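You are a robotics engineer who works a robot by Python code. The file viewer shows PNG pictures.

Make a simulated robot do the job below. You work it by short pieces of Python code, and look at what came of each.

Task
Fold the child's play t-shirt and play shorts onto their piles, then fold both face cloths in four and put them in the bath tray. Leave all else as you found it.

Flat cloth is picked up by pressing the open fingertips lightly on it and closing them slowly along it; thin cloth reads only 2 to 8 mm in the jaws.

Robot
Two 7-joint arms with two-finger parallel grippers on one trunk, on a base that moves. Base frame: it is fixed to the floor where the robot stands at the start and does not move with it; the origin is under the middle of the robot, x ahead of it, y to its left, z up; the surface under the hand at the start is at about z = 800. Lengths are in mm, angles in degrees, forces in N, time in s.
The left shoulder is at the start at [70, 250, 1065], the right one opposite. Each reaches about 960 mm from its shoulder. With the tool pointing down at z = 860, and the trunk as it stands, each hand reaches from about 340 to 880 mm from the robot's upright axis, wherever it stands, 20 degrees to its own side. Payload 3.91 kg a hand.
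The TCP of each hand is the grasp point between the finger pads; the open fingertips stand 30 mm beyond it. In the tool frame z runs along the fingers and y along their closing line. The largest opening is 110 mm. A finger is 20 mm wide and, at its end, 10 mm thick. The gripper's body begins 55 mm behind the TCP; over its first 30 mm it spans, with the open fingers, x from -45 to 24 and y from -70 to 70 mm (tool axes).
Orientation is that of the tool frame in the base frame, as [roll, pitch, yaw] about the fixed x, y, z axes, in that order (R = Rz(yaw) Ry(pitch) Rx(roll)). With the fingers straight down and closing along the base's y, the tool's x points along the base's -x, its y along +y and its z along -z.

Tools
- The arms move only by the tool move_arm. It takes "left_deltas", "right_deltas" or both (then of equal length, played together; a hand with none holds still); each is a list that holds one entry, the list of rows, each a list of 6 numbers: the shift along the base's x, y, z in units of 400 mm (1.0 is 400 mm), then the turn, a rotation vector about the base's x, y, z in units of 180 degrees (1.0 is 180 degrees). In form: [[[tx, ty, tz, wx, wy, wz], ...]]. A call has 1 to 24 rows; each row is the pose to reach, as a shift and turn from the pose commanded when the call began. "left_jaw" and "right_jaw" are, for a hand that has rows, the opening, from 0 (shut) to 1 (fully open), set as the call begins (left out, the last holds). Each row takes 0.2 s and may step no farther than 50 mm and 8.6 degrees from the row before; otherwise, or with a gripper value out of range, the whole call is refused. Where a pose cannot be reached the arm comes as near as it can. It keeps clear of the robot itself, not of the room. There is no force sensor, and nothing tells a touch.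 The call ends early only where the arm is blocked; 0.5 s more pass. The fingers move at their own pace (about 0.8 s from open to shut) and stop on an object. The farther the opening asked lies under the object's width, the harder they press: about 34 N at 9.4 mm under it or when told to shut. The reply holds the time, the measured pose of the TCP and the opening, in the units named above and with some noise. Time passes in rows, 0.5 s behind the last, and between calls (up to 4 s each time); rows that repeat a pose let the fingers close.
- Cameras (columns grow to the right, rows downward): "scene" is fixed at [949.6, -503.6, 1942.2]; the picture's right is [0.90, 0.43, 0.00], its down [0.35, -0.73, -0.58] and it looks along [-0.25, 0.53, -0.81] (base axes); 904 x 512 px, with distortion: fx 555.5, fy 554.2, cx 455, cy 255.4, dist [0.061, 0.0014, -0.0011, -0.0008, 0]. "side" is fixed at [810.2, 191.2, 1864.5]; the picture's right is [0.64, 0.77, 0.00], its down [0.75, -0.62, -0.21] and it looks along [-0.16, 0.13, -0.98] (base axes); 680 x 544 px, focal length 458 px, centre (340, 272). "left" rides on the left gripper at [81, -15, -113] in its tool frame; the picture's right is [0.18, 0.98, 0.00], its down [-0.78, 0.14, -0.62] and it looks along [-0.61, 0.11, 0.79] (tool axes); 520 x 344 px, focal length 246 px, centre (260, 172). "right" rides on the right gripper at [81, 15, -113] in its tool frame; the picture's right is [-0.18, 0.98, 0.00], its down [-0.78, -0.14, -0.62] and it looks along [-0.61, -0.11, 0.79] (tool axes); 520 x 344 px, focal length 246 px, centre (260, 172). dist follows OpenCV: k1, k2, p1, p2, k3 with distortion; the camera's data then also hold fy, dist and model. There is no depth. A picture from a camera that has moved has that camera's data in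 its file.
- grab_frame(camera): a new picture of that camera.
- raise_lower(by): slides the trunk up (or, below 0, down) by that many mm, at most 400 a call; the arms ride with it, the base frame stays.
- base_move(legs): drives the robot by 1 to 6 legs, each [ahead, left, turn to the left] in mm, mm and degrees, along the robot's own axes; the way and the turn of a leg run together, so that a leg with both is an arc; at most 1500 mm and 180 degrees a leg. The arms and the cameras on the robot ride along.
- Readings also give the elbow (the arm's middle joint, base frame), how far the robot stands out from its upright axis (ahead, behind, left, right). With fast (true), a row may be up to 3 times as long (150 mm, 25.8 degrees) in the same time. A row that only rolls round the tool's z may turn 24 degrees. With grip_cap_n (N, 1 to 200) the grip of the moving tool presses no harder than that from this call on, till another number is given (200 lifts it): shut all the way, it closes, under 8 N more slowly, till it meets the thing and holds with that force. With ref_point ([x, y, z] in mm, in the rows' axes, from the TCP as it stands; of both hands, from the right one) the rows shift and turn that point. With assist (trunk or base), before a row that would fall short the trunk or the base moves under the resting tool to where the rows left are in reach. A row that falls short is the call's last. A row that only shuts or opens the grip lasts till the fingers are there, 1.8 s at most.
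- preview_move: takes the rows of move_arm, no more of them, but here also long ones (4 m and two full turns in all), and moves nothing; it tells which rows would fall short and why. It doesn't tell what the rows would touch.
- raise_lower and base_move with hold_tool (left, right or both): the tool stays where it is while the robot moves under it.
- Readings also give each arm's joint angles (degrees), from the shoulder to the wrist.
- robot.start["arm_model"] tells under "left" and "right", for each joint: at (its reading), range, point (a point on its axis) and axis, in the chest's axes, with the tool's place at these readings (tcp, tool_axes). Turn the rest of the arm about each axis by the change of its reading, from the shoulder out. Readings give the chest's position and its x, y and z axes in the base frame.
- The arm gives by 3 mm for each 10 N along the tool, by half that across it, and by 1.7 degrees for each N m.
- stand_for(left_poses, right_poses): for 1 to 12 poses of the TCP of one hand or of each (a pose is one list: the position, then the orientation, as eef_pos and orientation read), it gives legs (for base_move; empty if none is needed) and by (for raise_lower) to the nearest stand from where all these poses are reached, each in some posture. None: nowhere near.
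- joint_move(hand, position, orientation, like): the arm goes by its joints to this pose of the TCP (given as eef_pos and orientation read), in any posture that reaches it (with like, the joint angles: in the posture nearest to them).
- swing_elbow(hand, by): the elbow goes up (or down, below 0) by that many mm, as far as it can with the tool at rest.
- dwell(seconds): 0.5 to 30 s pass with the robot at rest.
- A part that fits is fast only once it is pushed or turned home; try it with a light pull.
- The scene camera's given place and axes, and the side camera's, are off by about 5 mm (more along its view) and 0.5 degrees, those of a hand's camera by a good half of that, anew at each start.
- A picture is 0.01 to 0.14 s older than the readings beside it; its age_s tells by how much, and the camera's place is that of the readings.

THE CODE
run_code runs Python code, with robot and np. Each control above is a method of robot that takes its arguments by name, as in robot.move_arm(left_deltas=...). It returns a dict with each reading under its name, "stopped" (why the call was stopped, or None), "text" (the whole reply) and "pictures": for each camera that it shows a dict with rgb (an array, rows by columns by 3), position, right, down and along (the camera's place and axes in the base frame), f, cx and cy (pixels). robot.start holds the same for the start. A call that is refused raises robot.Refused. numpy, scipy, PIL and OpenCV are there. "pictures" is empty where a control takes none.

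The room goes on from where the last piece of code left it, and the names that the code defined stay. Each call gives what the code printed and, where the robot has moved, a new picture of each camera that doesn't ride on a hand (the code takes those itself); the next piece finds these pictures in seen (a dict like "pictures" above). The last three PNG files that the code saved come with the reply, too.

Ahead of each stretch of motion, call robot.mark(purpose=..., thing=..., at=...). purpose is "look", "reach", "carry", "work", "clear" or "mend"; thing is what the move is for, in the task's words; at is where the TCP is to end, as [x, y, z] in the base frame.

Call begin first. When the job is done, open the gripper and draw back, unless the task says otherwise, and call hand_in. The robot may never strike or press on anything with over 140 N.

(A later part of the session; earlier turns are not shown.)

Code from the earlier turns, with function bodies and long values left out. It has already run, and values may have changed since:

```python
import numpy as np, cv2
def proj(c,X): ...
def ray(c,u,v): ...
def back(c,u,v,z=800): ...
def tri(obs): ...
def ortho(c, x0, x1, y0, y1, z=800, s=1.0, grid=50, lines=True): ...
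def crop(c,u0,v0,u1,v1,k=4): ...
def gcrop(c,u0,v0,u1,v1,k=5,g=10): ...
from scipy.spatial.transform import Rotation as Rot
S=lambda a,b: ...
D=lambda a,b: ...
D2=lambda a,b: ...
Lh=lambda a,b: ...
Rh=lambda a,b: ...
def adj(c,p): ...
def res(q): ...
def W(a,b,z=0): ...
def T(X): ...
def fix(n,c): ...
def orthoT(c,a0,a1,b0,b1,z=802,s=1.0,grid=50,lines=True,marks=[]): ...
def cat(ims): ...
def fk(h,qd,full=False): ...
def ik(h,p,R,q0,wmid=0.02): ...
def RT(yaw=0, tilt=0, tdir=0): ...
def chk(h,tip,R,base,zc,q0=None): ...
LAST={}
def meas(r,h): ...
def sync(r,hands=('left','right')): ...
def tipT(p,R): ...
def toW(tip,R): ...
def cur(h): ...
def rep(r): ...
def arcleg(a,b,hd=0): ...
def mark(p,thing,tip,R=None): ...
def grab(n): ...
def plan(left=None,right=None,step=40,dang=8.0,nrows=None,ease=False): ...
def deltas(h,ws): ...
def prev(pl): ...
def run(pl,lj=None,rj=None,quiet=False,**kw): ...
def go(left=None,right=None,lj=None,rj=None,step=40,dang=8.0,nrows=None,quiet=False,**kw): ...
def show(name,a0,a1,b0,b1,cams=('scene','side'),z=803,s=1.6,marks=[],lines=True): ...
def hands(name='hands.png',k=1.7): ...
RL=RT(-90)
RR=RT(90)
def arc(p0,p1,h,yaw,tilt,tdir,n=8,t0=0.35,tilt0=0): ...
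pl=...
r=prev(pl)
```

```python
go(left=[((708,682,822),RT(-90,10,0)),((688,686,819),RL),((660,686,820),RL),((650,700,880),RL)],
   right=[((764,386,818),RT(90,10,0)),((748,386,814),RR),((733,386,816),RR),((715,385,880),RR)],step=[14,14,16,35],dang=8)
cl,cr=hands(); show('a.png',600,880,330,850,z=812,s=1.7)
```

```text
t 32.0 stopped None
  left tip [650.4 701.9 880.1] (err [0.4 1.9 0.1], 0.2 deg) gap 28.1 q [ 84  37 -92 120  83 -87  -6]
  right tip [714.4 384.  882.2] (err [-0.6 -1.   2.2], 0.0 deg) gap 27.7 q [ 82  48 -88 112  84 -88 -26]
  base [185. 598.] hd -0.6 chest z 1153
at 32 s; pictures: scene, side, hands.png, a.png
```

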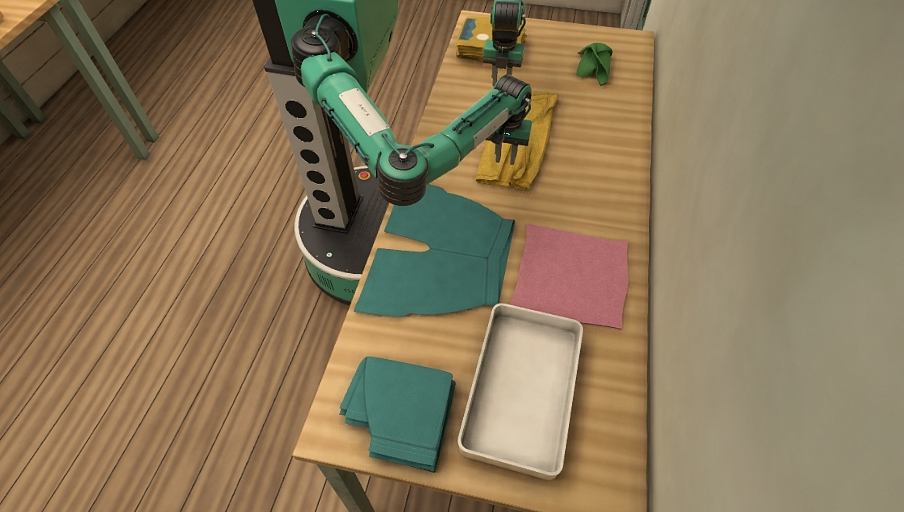

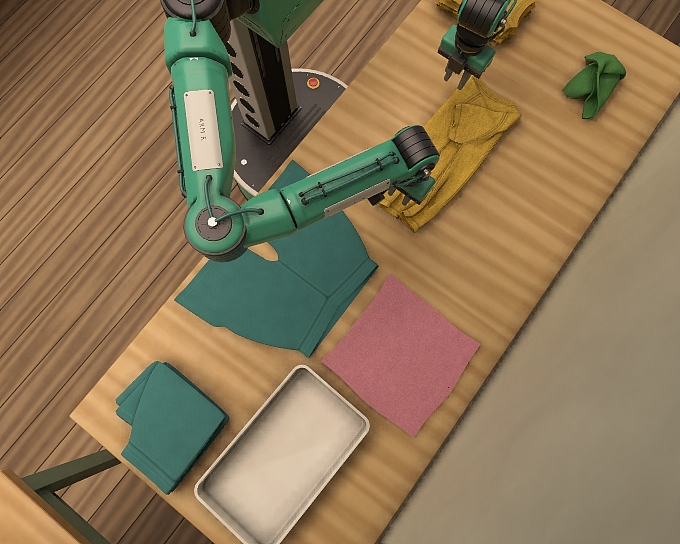

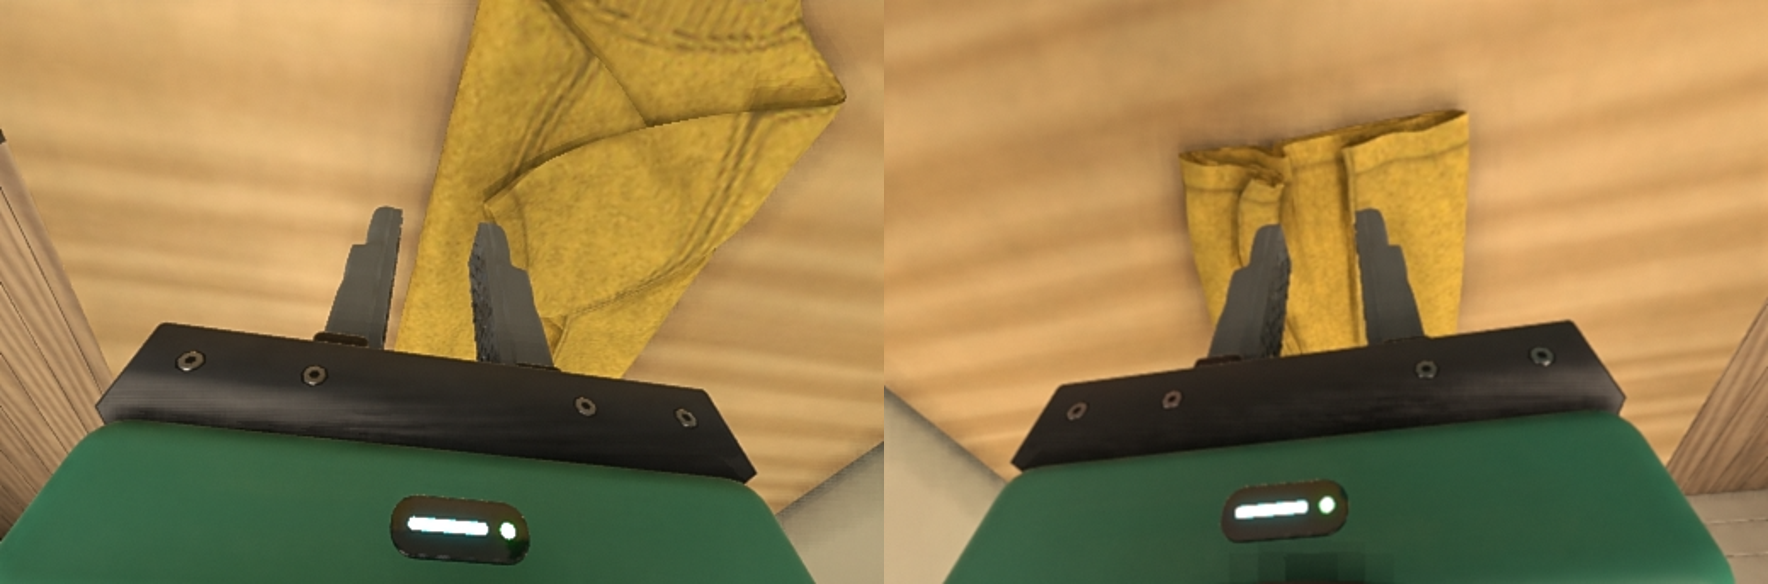

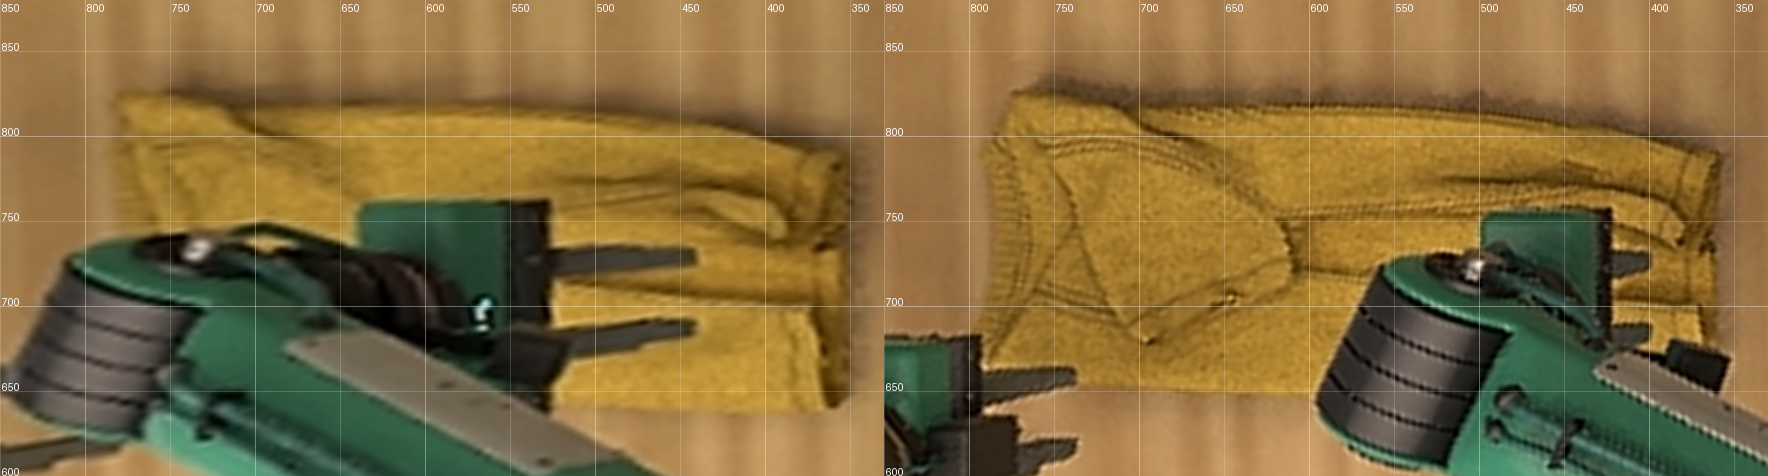

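```python
gcrop(cr,150,40,370,220,7).save('a.png')
cat([orthoT(c,620,840,330,550,z=810,s=4,grid=10,lines=False) for c in(cr,grab('scene'))]).save('b.png')
gcrop(cl,220,0,520,230,5).save('c.png')
```

```text
at 32 s; pictures: a.png, b.png, c.png
```

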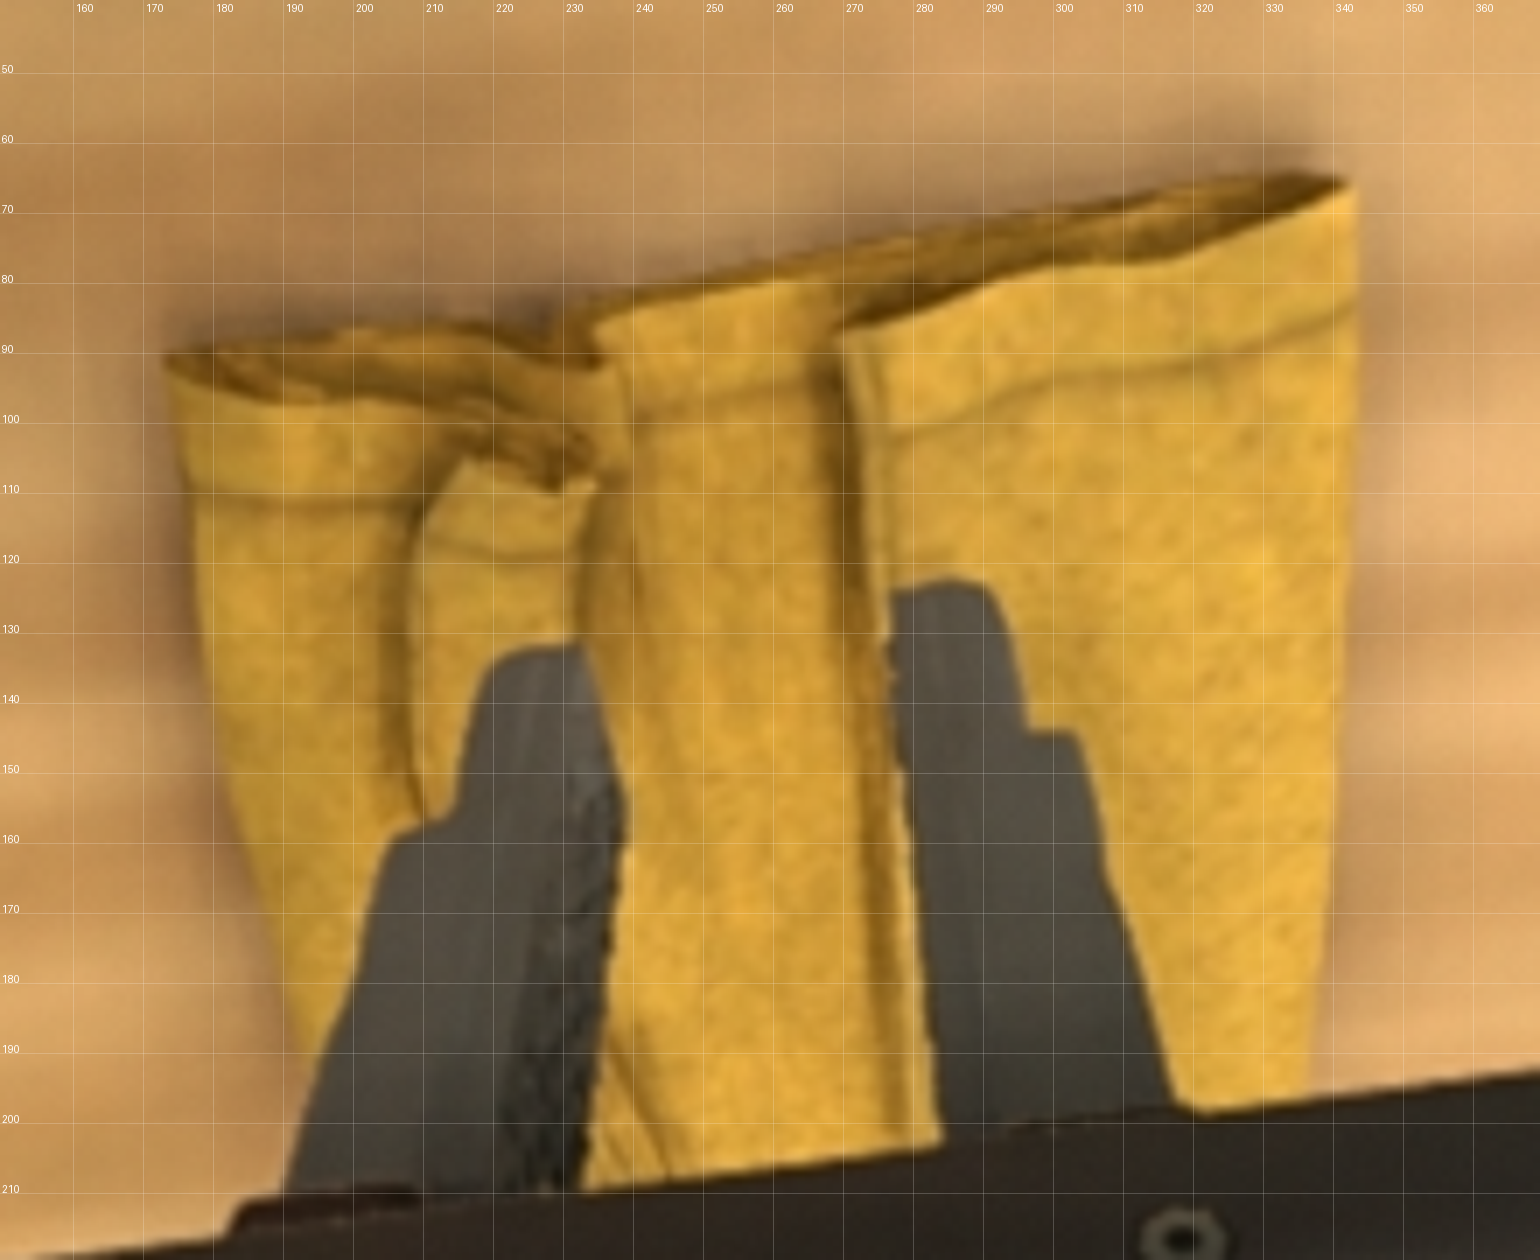

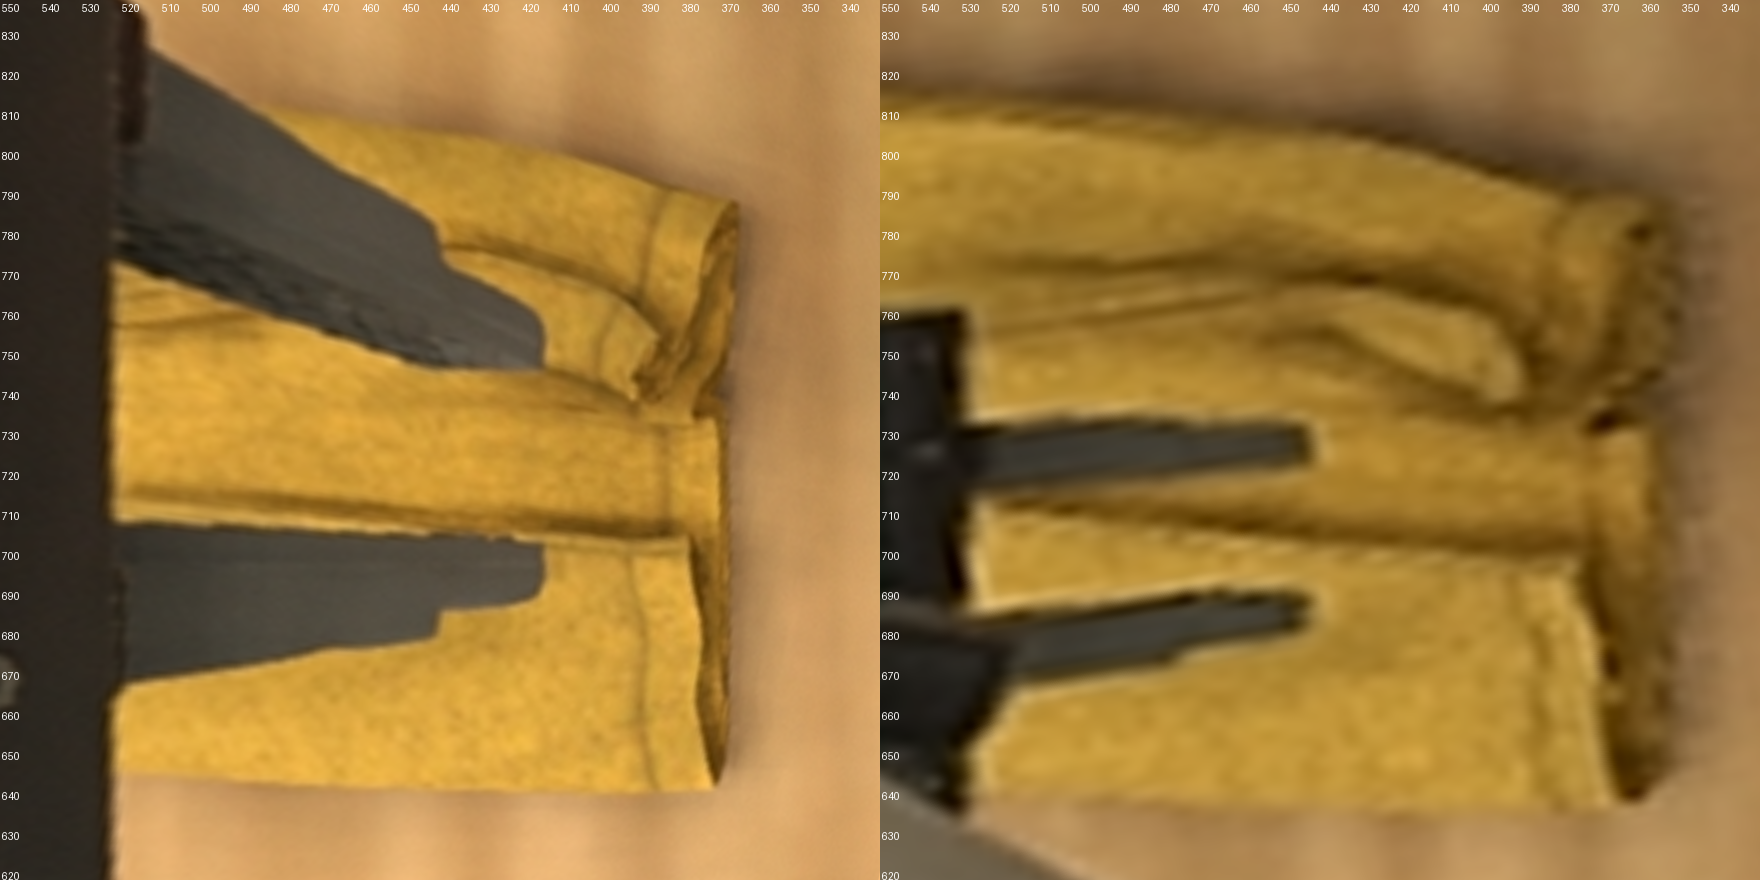

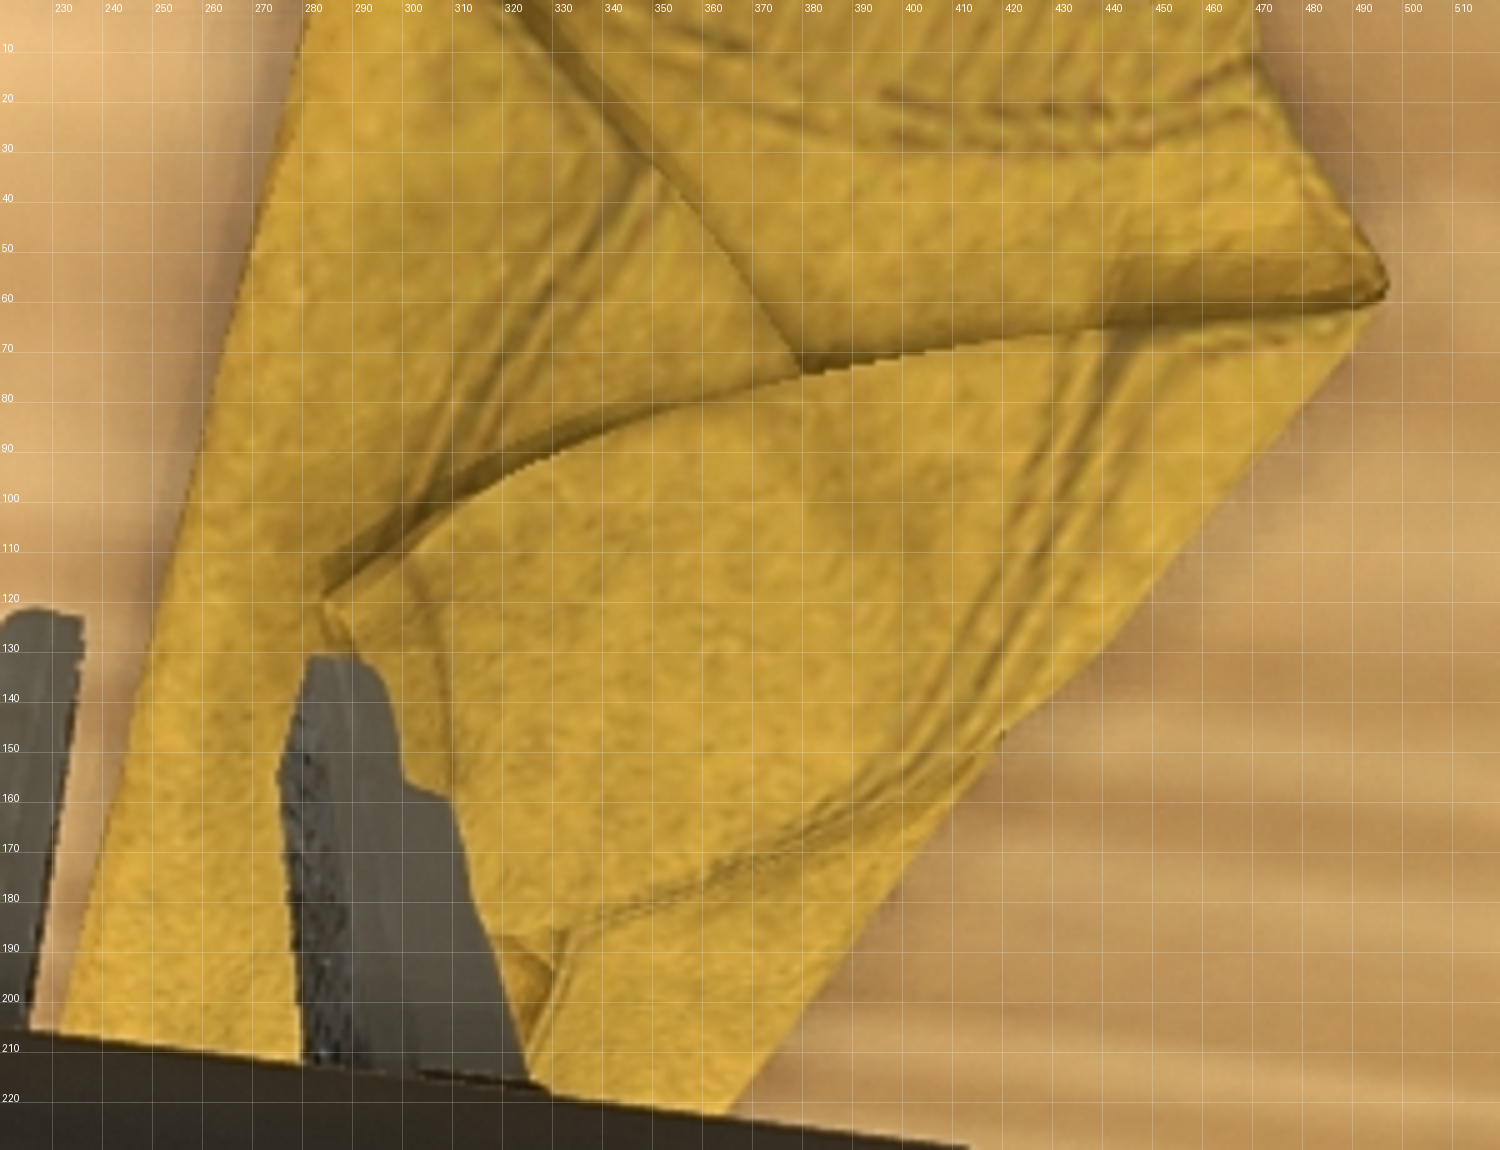

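```python
def TL(R,tilt,tdir):
    d=np.radians(tdir); ax=np.array([np.sin(d),-np.cos(d),0]); return Rot.from_rotvec(ax*np.radians(tilt)).as_matrix()@R
RLf=RT(-180,10,180); RRn=RT(0,10,0)
pl=plan(left=[((760,590,900),RT(-130,6,180)),((780,410,860),RT(-176,10,180)),((776,398,830),RLf)],
        right=[((665,380,890),RT(50,6,0)),((656,395,860),RT(4,10,0)),((660,398,830),RRn)],step=40); r=prev(pl)
def simq(h,ws,q0=None):
    qq=np.array(LAST[h+'_joint angles']) if q0 is None else q0
    Cx=np.array(LAST['chest axes']).T; c=np.array(LAST['chest position'])
    Cx=Rot.from_euler('z',LAST['robot x, y, heading'][2],degrees=True).as_matrix()
    for p,R in ws:
        qq,e=ik(h,Cx.T@(p-c),Cx.T@R,qq)
    P_=[T(Cx@x+c).round() for x in fk(h,qq,True)[2]]
    return qq.round(),round(e,1),'elbow',P_[3],'wrist',P_[5]
for h in pl: print(h,simq(h,pl[h]))
print(simq('left',[toW((804,733,828),TL(RLf,38,-90))],np.array([80,20,-90,80,80,-80,-120.])))
print(simq('right',[toW((670,733,828),TL(RRn,38,-90))]))
```

```text
12 rows: every row is in reach
left (array([  80.,  -15.,  -92.,   47.,   92.,  -88., -117.]), np.float64(0.0), 'elbow', array([ 631.,  717., 1089.]), 'wrist', array([ 814.,  398., 1047.]))
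right (array([ 78.,  50., -95., 125.,  66., -81.,  77.]), np.float64(0.0), 'elbow', array([ 515.,   47., 1096.]), 'wrist', array([ 622.,  398., 1047.]))
(array([  57.,   39.,  -61.,   82.,  101.,  -79., -149.]), np.float64(0.0), 'elbow', array([ 536., 1075.,  989.]), 'wrist', array([842., 866., 999.]))
(array([  83.,  -23., -108.,   66.,   80., -111.,   86.]), np.float64(0.1), 'elbow', array([ 610.,  512., 1105.]), 'wrist', array([632., 866., 999.]))
at 32 s; pictures: scene, side
```

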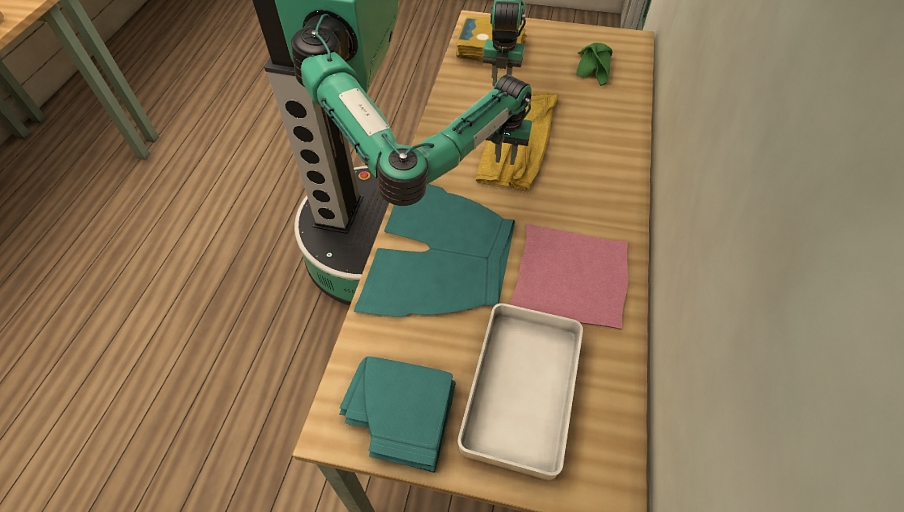

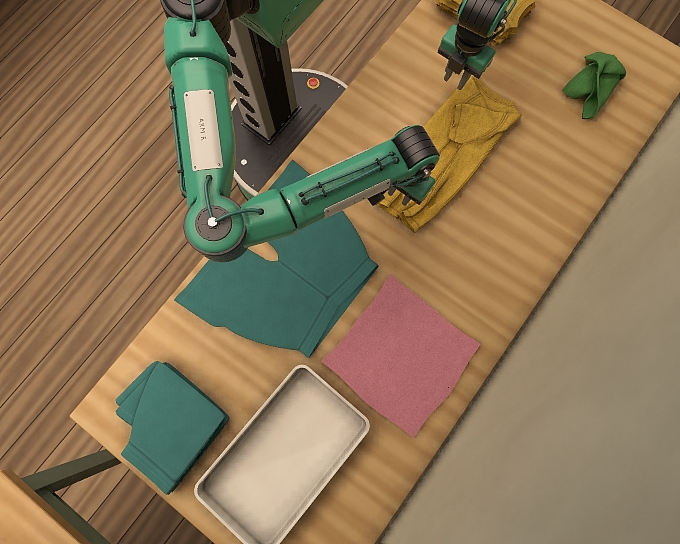

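```python
mark('reach','play t-shirt hem corners',(776,398,801),RLf)
run(pl,lj=46,rj=46)
cl,cr=hands()
cat([orthoT(c,620,840,330,500,z=810,s=4,grid=10,lines=False,marks=[(776,375),(776,421),(660,375),(660,421)]) for c in(cl,cr)]).save('b.png')
```

```text
t 34.9 stopped None
  left tip [775.  397.6 829.3] (err [-1.  -0.4 -0.7], 0.4 deg) gap 46.2 q [  80  -14  -91   49   91  -89 -117]
  right tip [659.2 397.8 832.3] (err [-0.8 -0.2  2.3], 0.3 deg) gap 46.0 q [ 72  50 -87 126  64 -85  76]
  base [185. 598.] hd -0.6 chest z 1153
at 35 s; pictures: scene, side, hands.png, b.png
```

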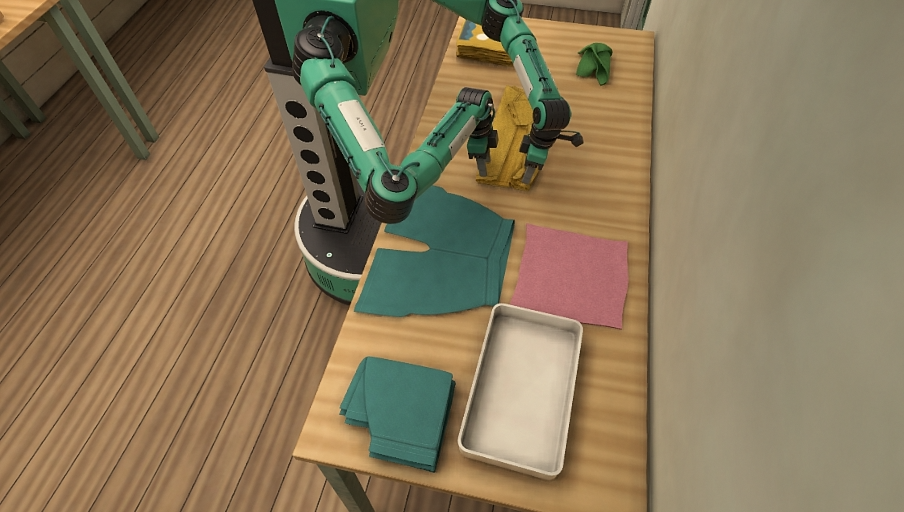

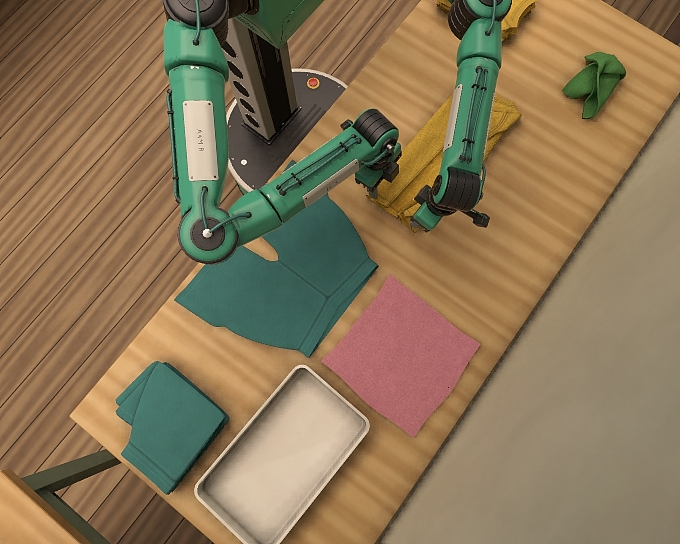

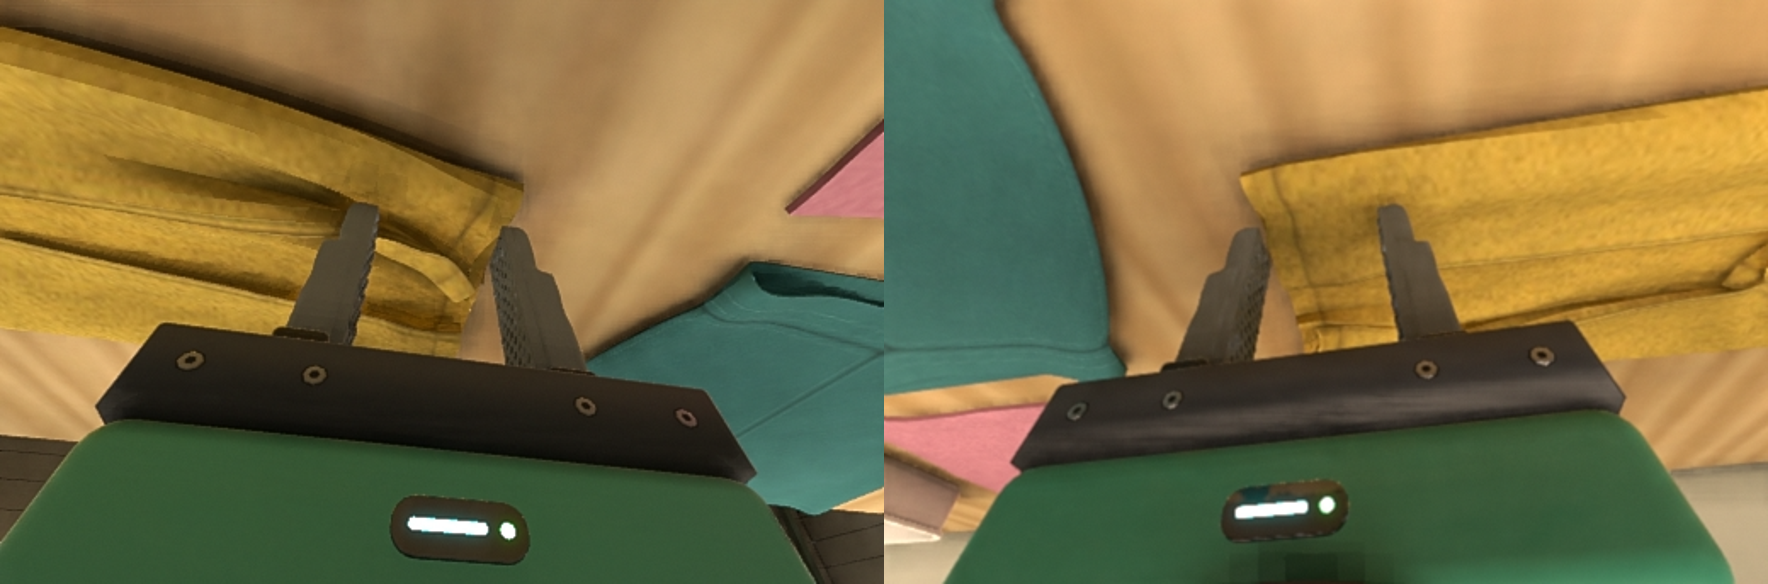

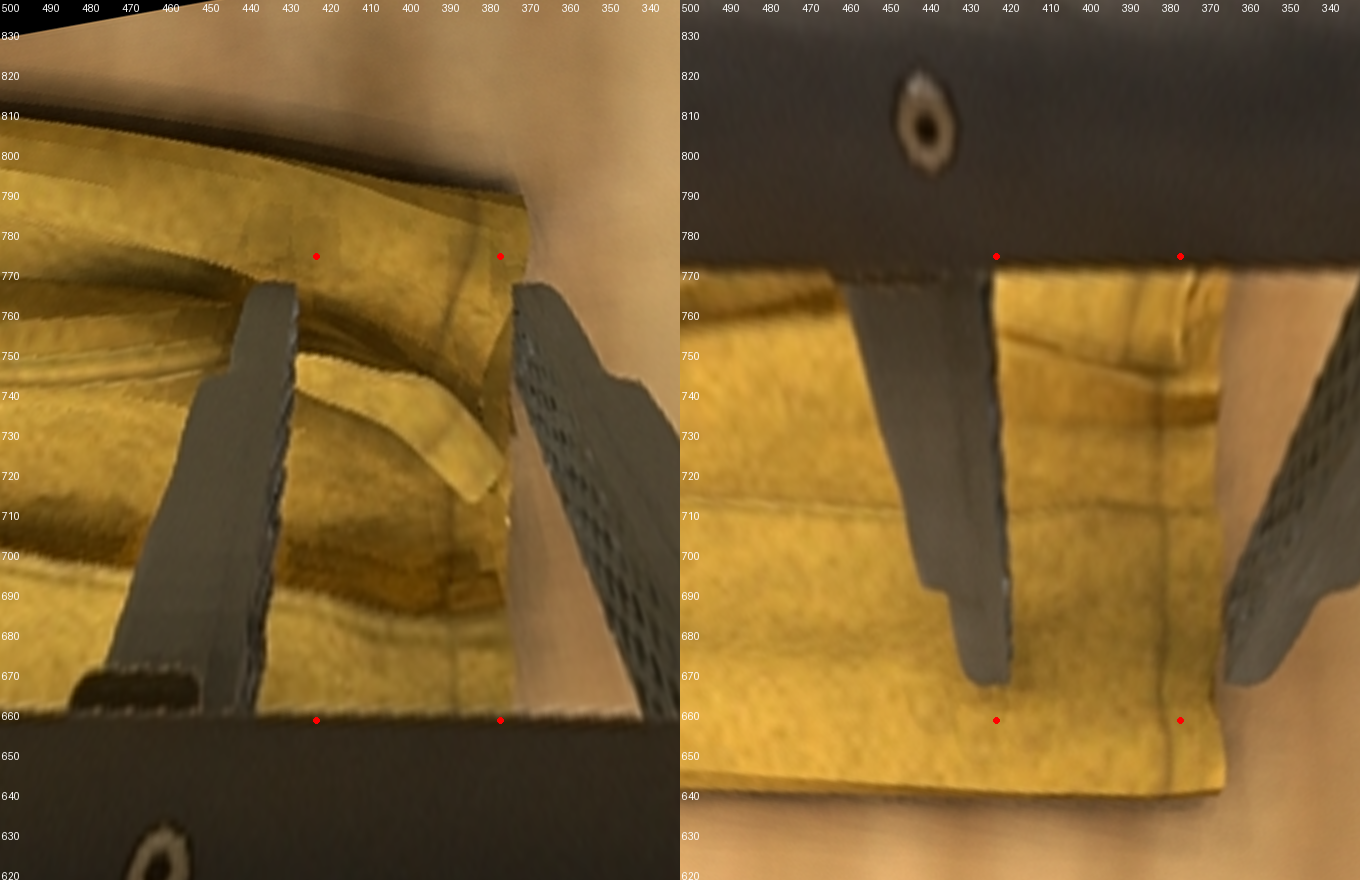

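```python
go(left=[((780,397,802),RLf)],right=[((658,397,800),RRn)],step=9)
go(left=[((780,415,802),RLf)],right=[((658,415,800),RRn)],nrows=12,lj=0,rj=0,grip_cap_n=7)
cl,cr=hands(); show('a.png',600,880,330,850,z=812,s=1.7)
```

```text
t 36.2 stopped None
  left tip [778.2 396.7 806.5] (err [-1.8 -0.3  4.5], 0.4 deg) gap 46.2 q [  78  -16  -92   45   90  -88 -119]
  right tip [657.5 395.5 804.9] (err [-0.5 -1.5  4.9], 0.1 deg) gap 45.9 q [ 69  50 -88 125  61 -83  76]
  base [185. 598.] hd -0.6 chest z 1154
t 39.1 stopped None
  left tip [779.4 413.5 803.7] (err [-0.6 -1.5  1.7], 0.1 deg) gap 9.5 q [  78  -13  -92   49   89  -88 -117]
  right tip [655.8 411.8 804.3] (err [-2.2 -3.2  4.3], 0.4 deg) gap 12.9 q [ 69  48 -88 125  60 -84  78]
  base [185. 598.] hd -0.6 chest z 1154
at 39 s; pictures: scene, side, hands.png, a.png
```

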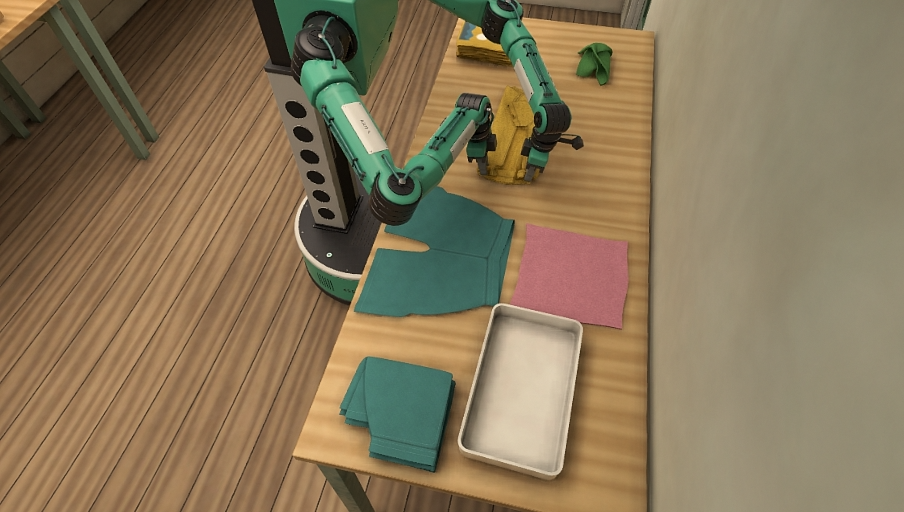

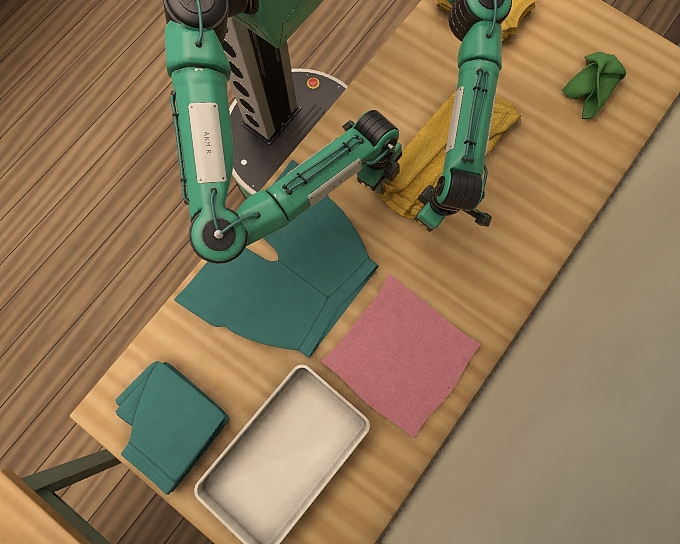

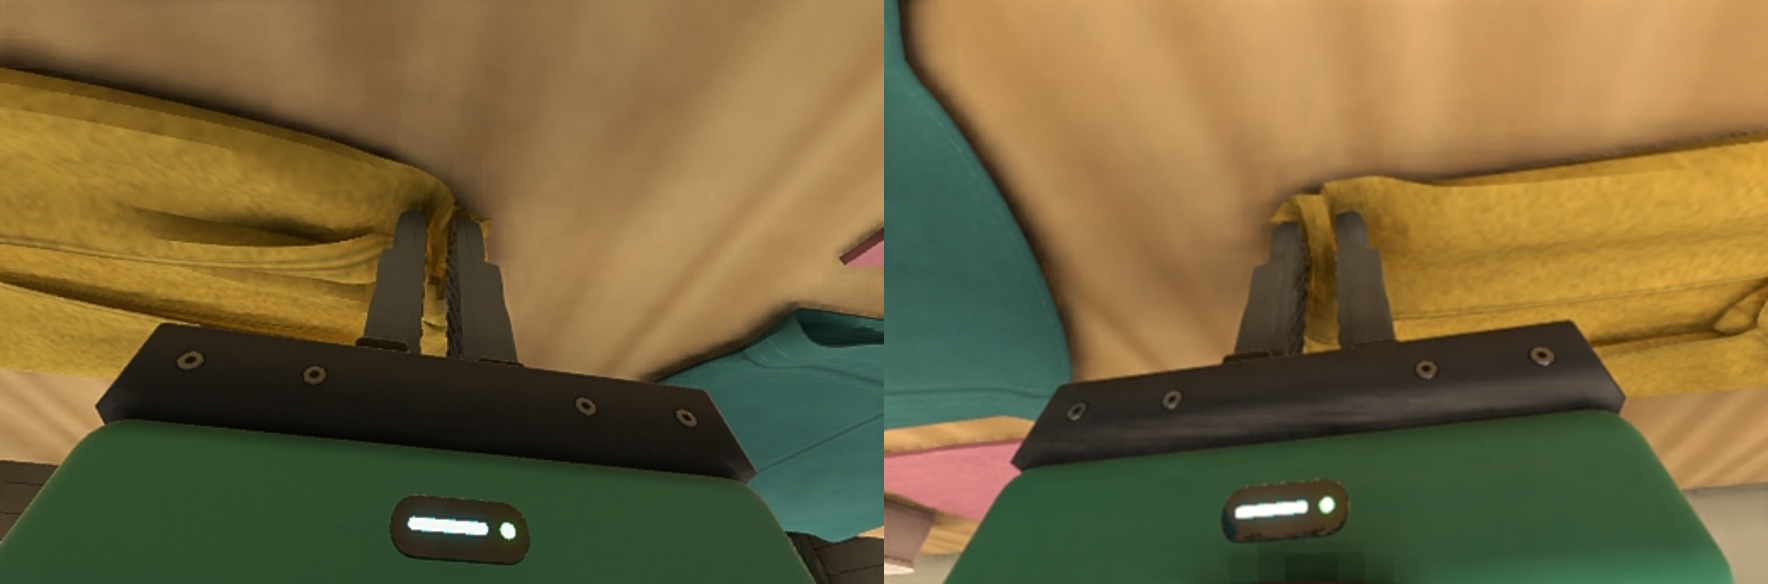

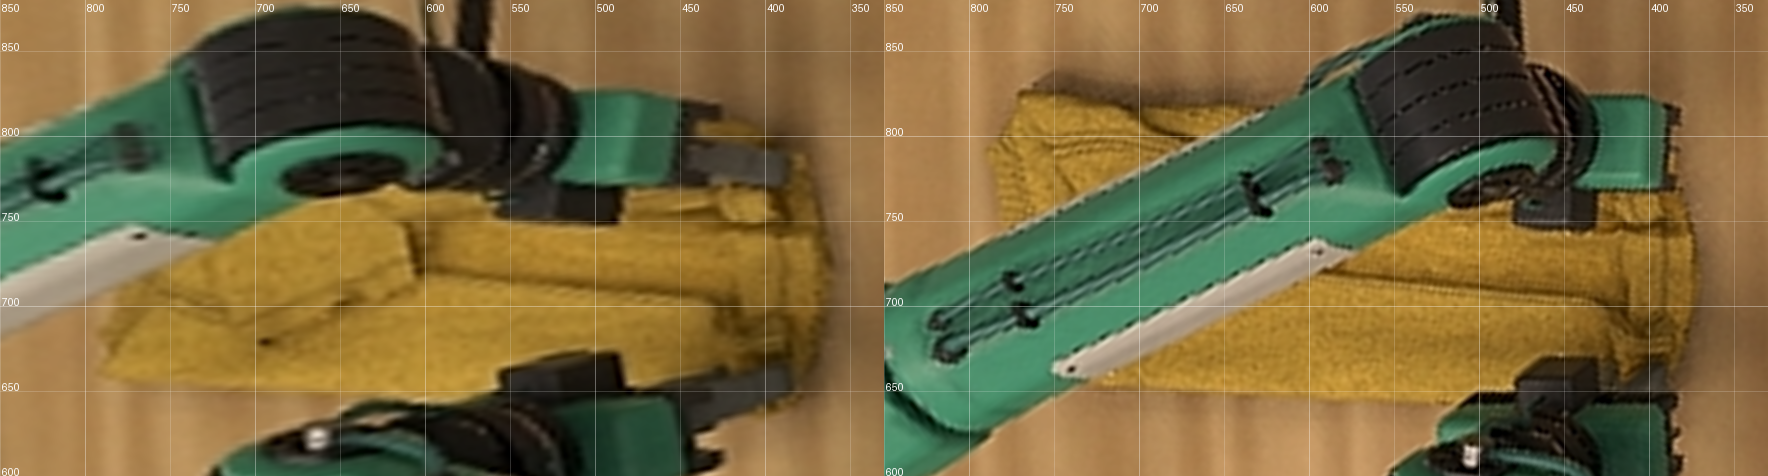

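```python
def arc2(p0,p1,h,R,tilt,tdir,n=8,t0=0.45):
    p0=np.array(p0,float);p1=np.array(p1,float);out=[]
    for i in range(1,n+1):
        th=np.pi*i/n; f=(1-np.cos(th))/2
        p=p0+(p1-p0)*f; p[2]+=h*np.sin(th)
        g=np.clip((i/n-t0)/(1-t0),0,1); out.append([p,TL(R,tilt*g,tdir)])
    return out
L=arc2((780,415,802),(806,724,829),118,RLf,24,-90); Rr=arc2((658,415,800),(669,724,828),119,RRn,24,-90)
for i in range(8): L[i][0][0]=Rr[i][0][0]+min(137,122+8*(i+1))
L=[((780,417,804),RLf)]+L; Rr=[((658,417,802),RRn)]+Rr
pl=plan(left=L,right=Rr,step=[2]+[28]*6+[24,18],dang=6); r=prev(pl)
if 'every row is in reach' in r['text']:
    mark('work','fold play t-shirt in half',(806,724,829),L[-1][1])
    run(pl,lj=0,rj=0,grip_cap_n=30); cl,cr=hands(); show('a.png',600,880,400,900,z=815,s=1.7)
```

```text
19 rows: every row is in reach
t 44.0 stopped None
  left tip [804.7 724.6 828.6] (err [-1.3  0.6 -0.4], 0.4 deg) gap 6.1 q [  71   37  -79   85   99  -78 -138]
  right tip [666.5 725.7 828.7] (err [-2.5  1.7  0.7], 0.1 deg) gap 6.5 q [  84  -13 -103   81   77 -102   93]
  base [185. 598.] hd -0.6 chest z 1154
at 44 s; pictures: scene, side, hands.png, a.png
```

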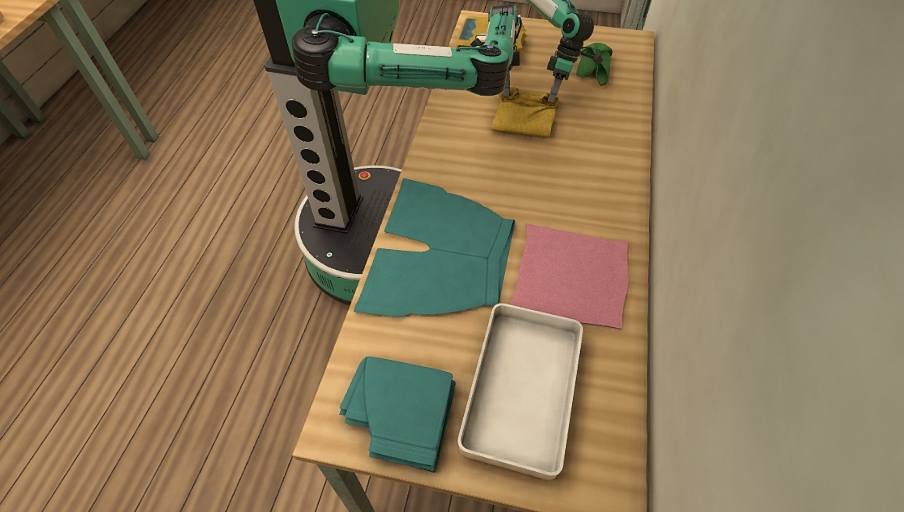

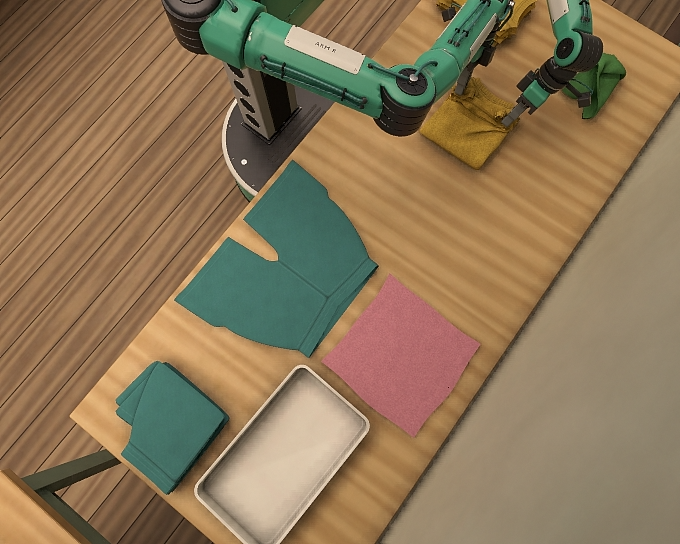

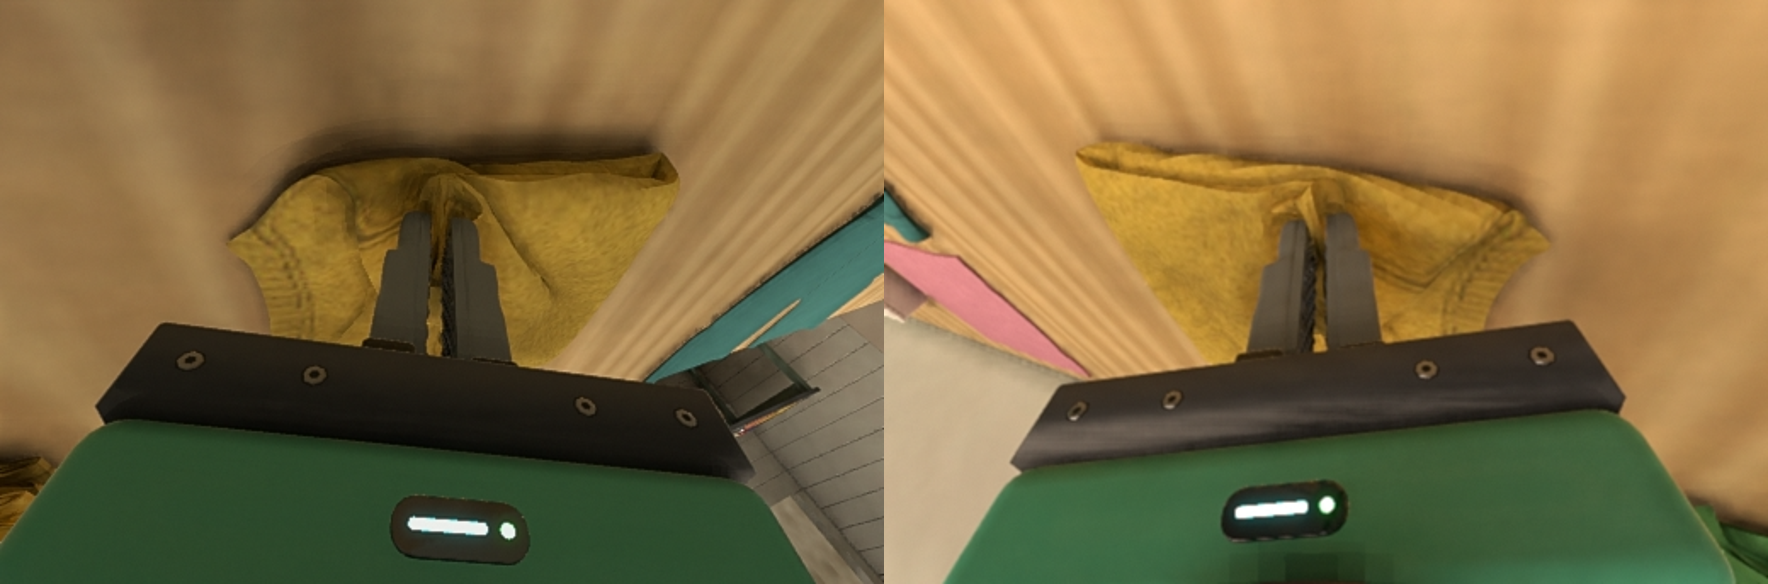

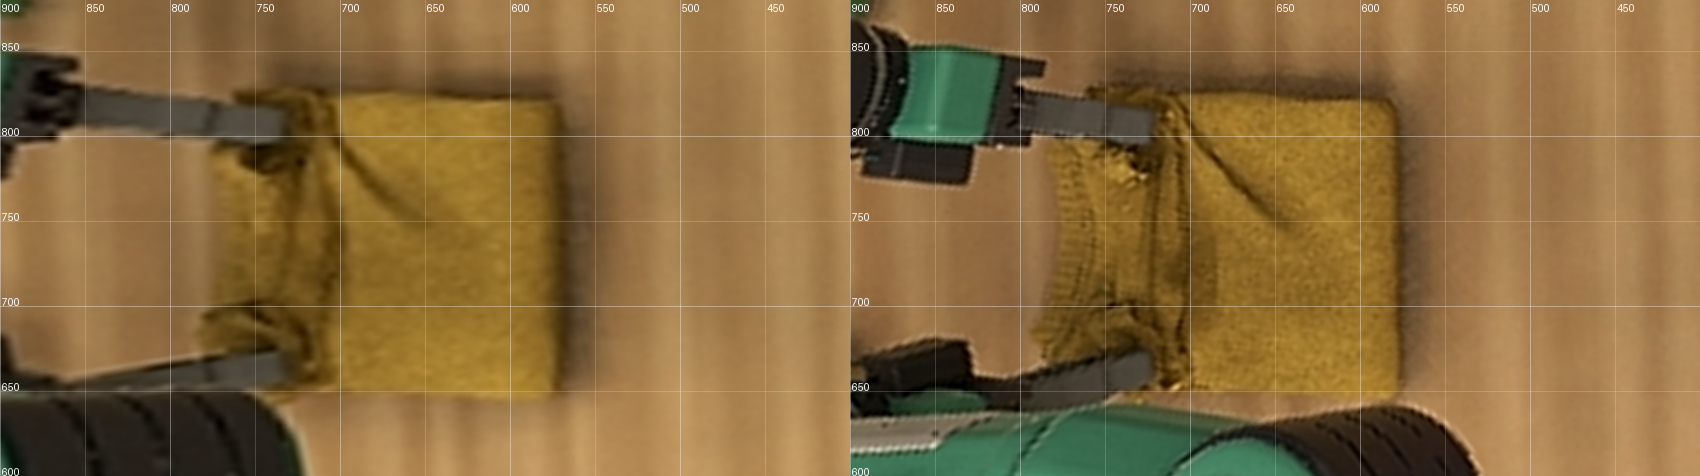

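```python
mark('work','unroll the hem of play t-shirt',(806,790,834),RLf)
go(left=[((806,742,835),TL(RLf,22,-90))],right=[((669,742,834),TL(RRn,22,-90))],nrows=3,lj=40,rj=40)
cl,cr=hands(); show('a.png',600,880,550,850,z=820,s=2.8,lines=False)
```

```text
t 45.2 stopped None
  left tip [803.1 740.9 836.3] (err [-2.9 -1.1  1.3], 0.2 deg) gap 40.2 q [  72   39  -79   86   98  -80 -138]
  right tip [668.  741.5 837.1] (err [-1.  -0.5  3.1], 0.0 deg) gap 40.0 q [  84  -14 -101   80   77 -102   92]
  base [185. 598.] hd -0.6 chest z 1154
at 46 s; pictures: scene, side, hands.png, a.png
```

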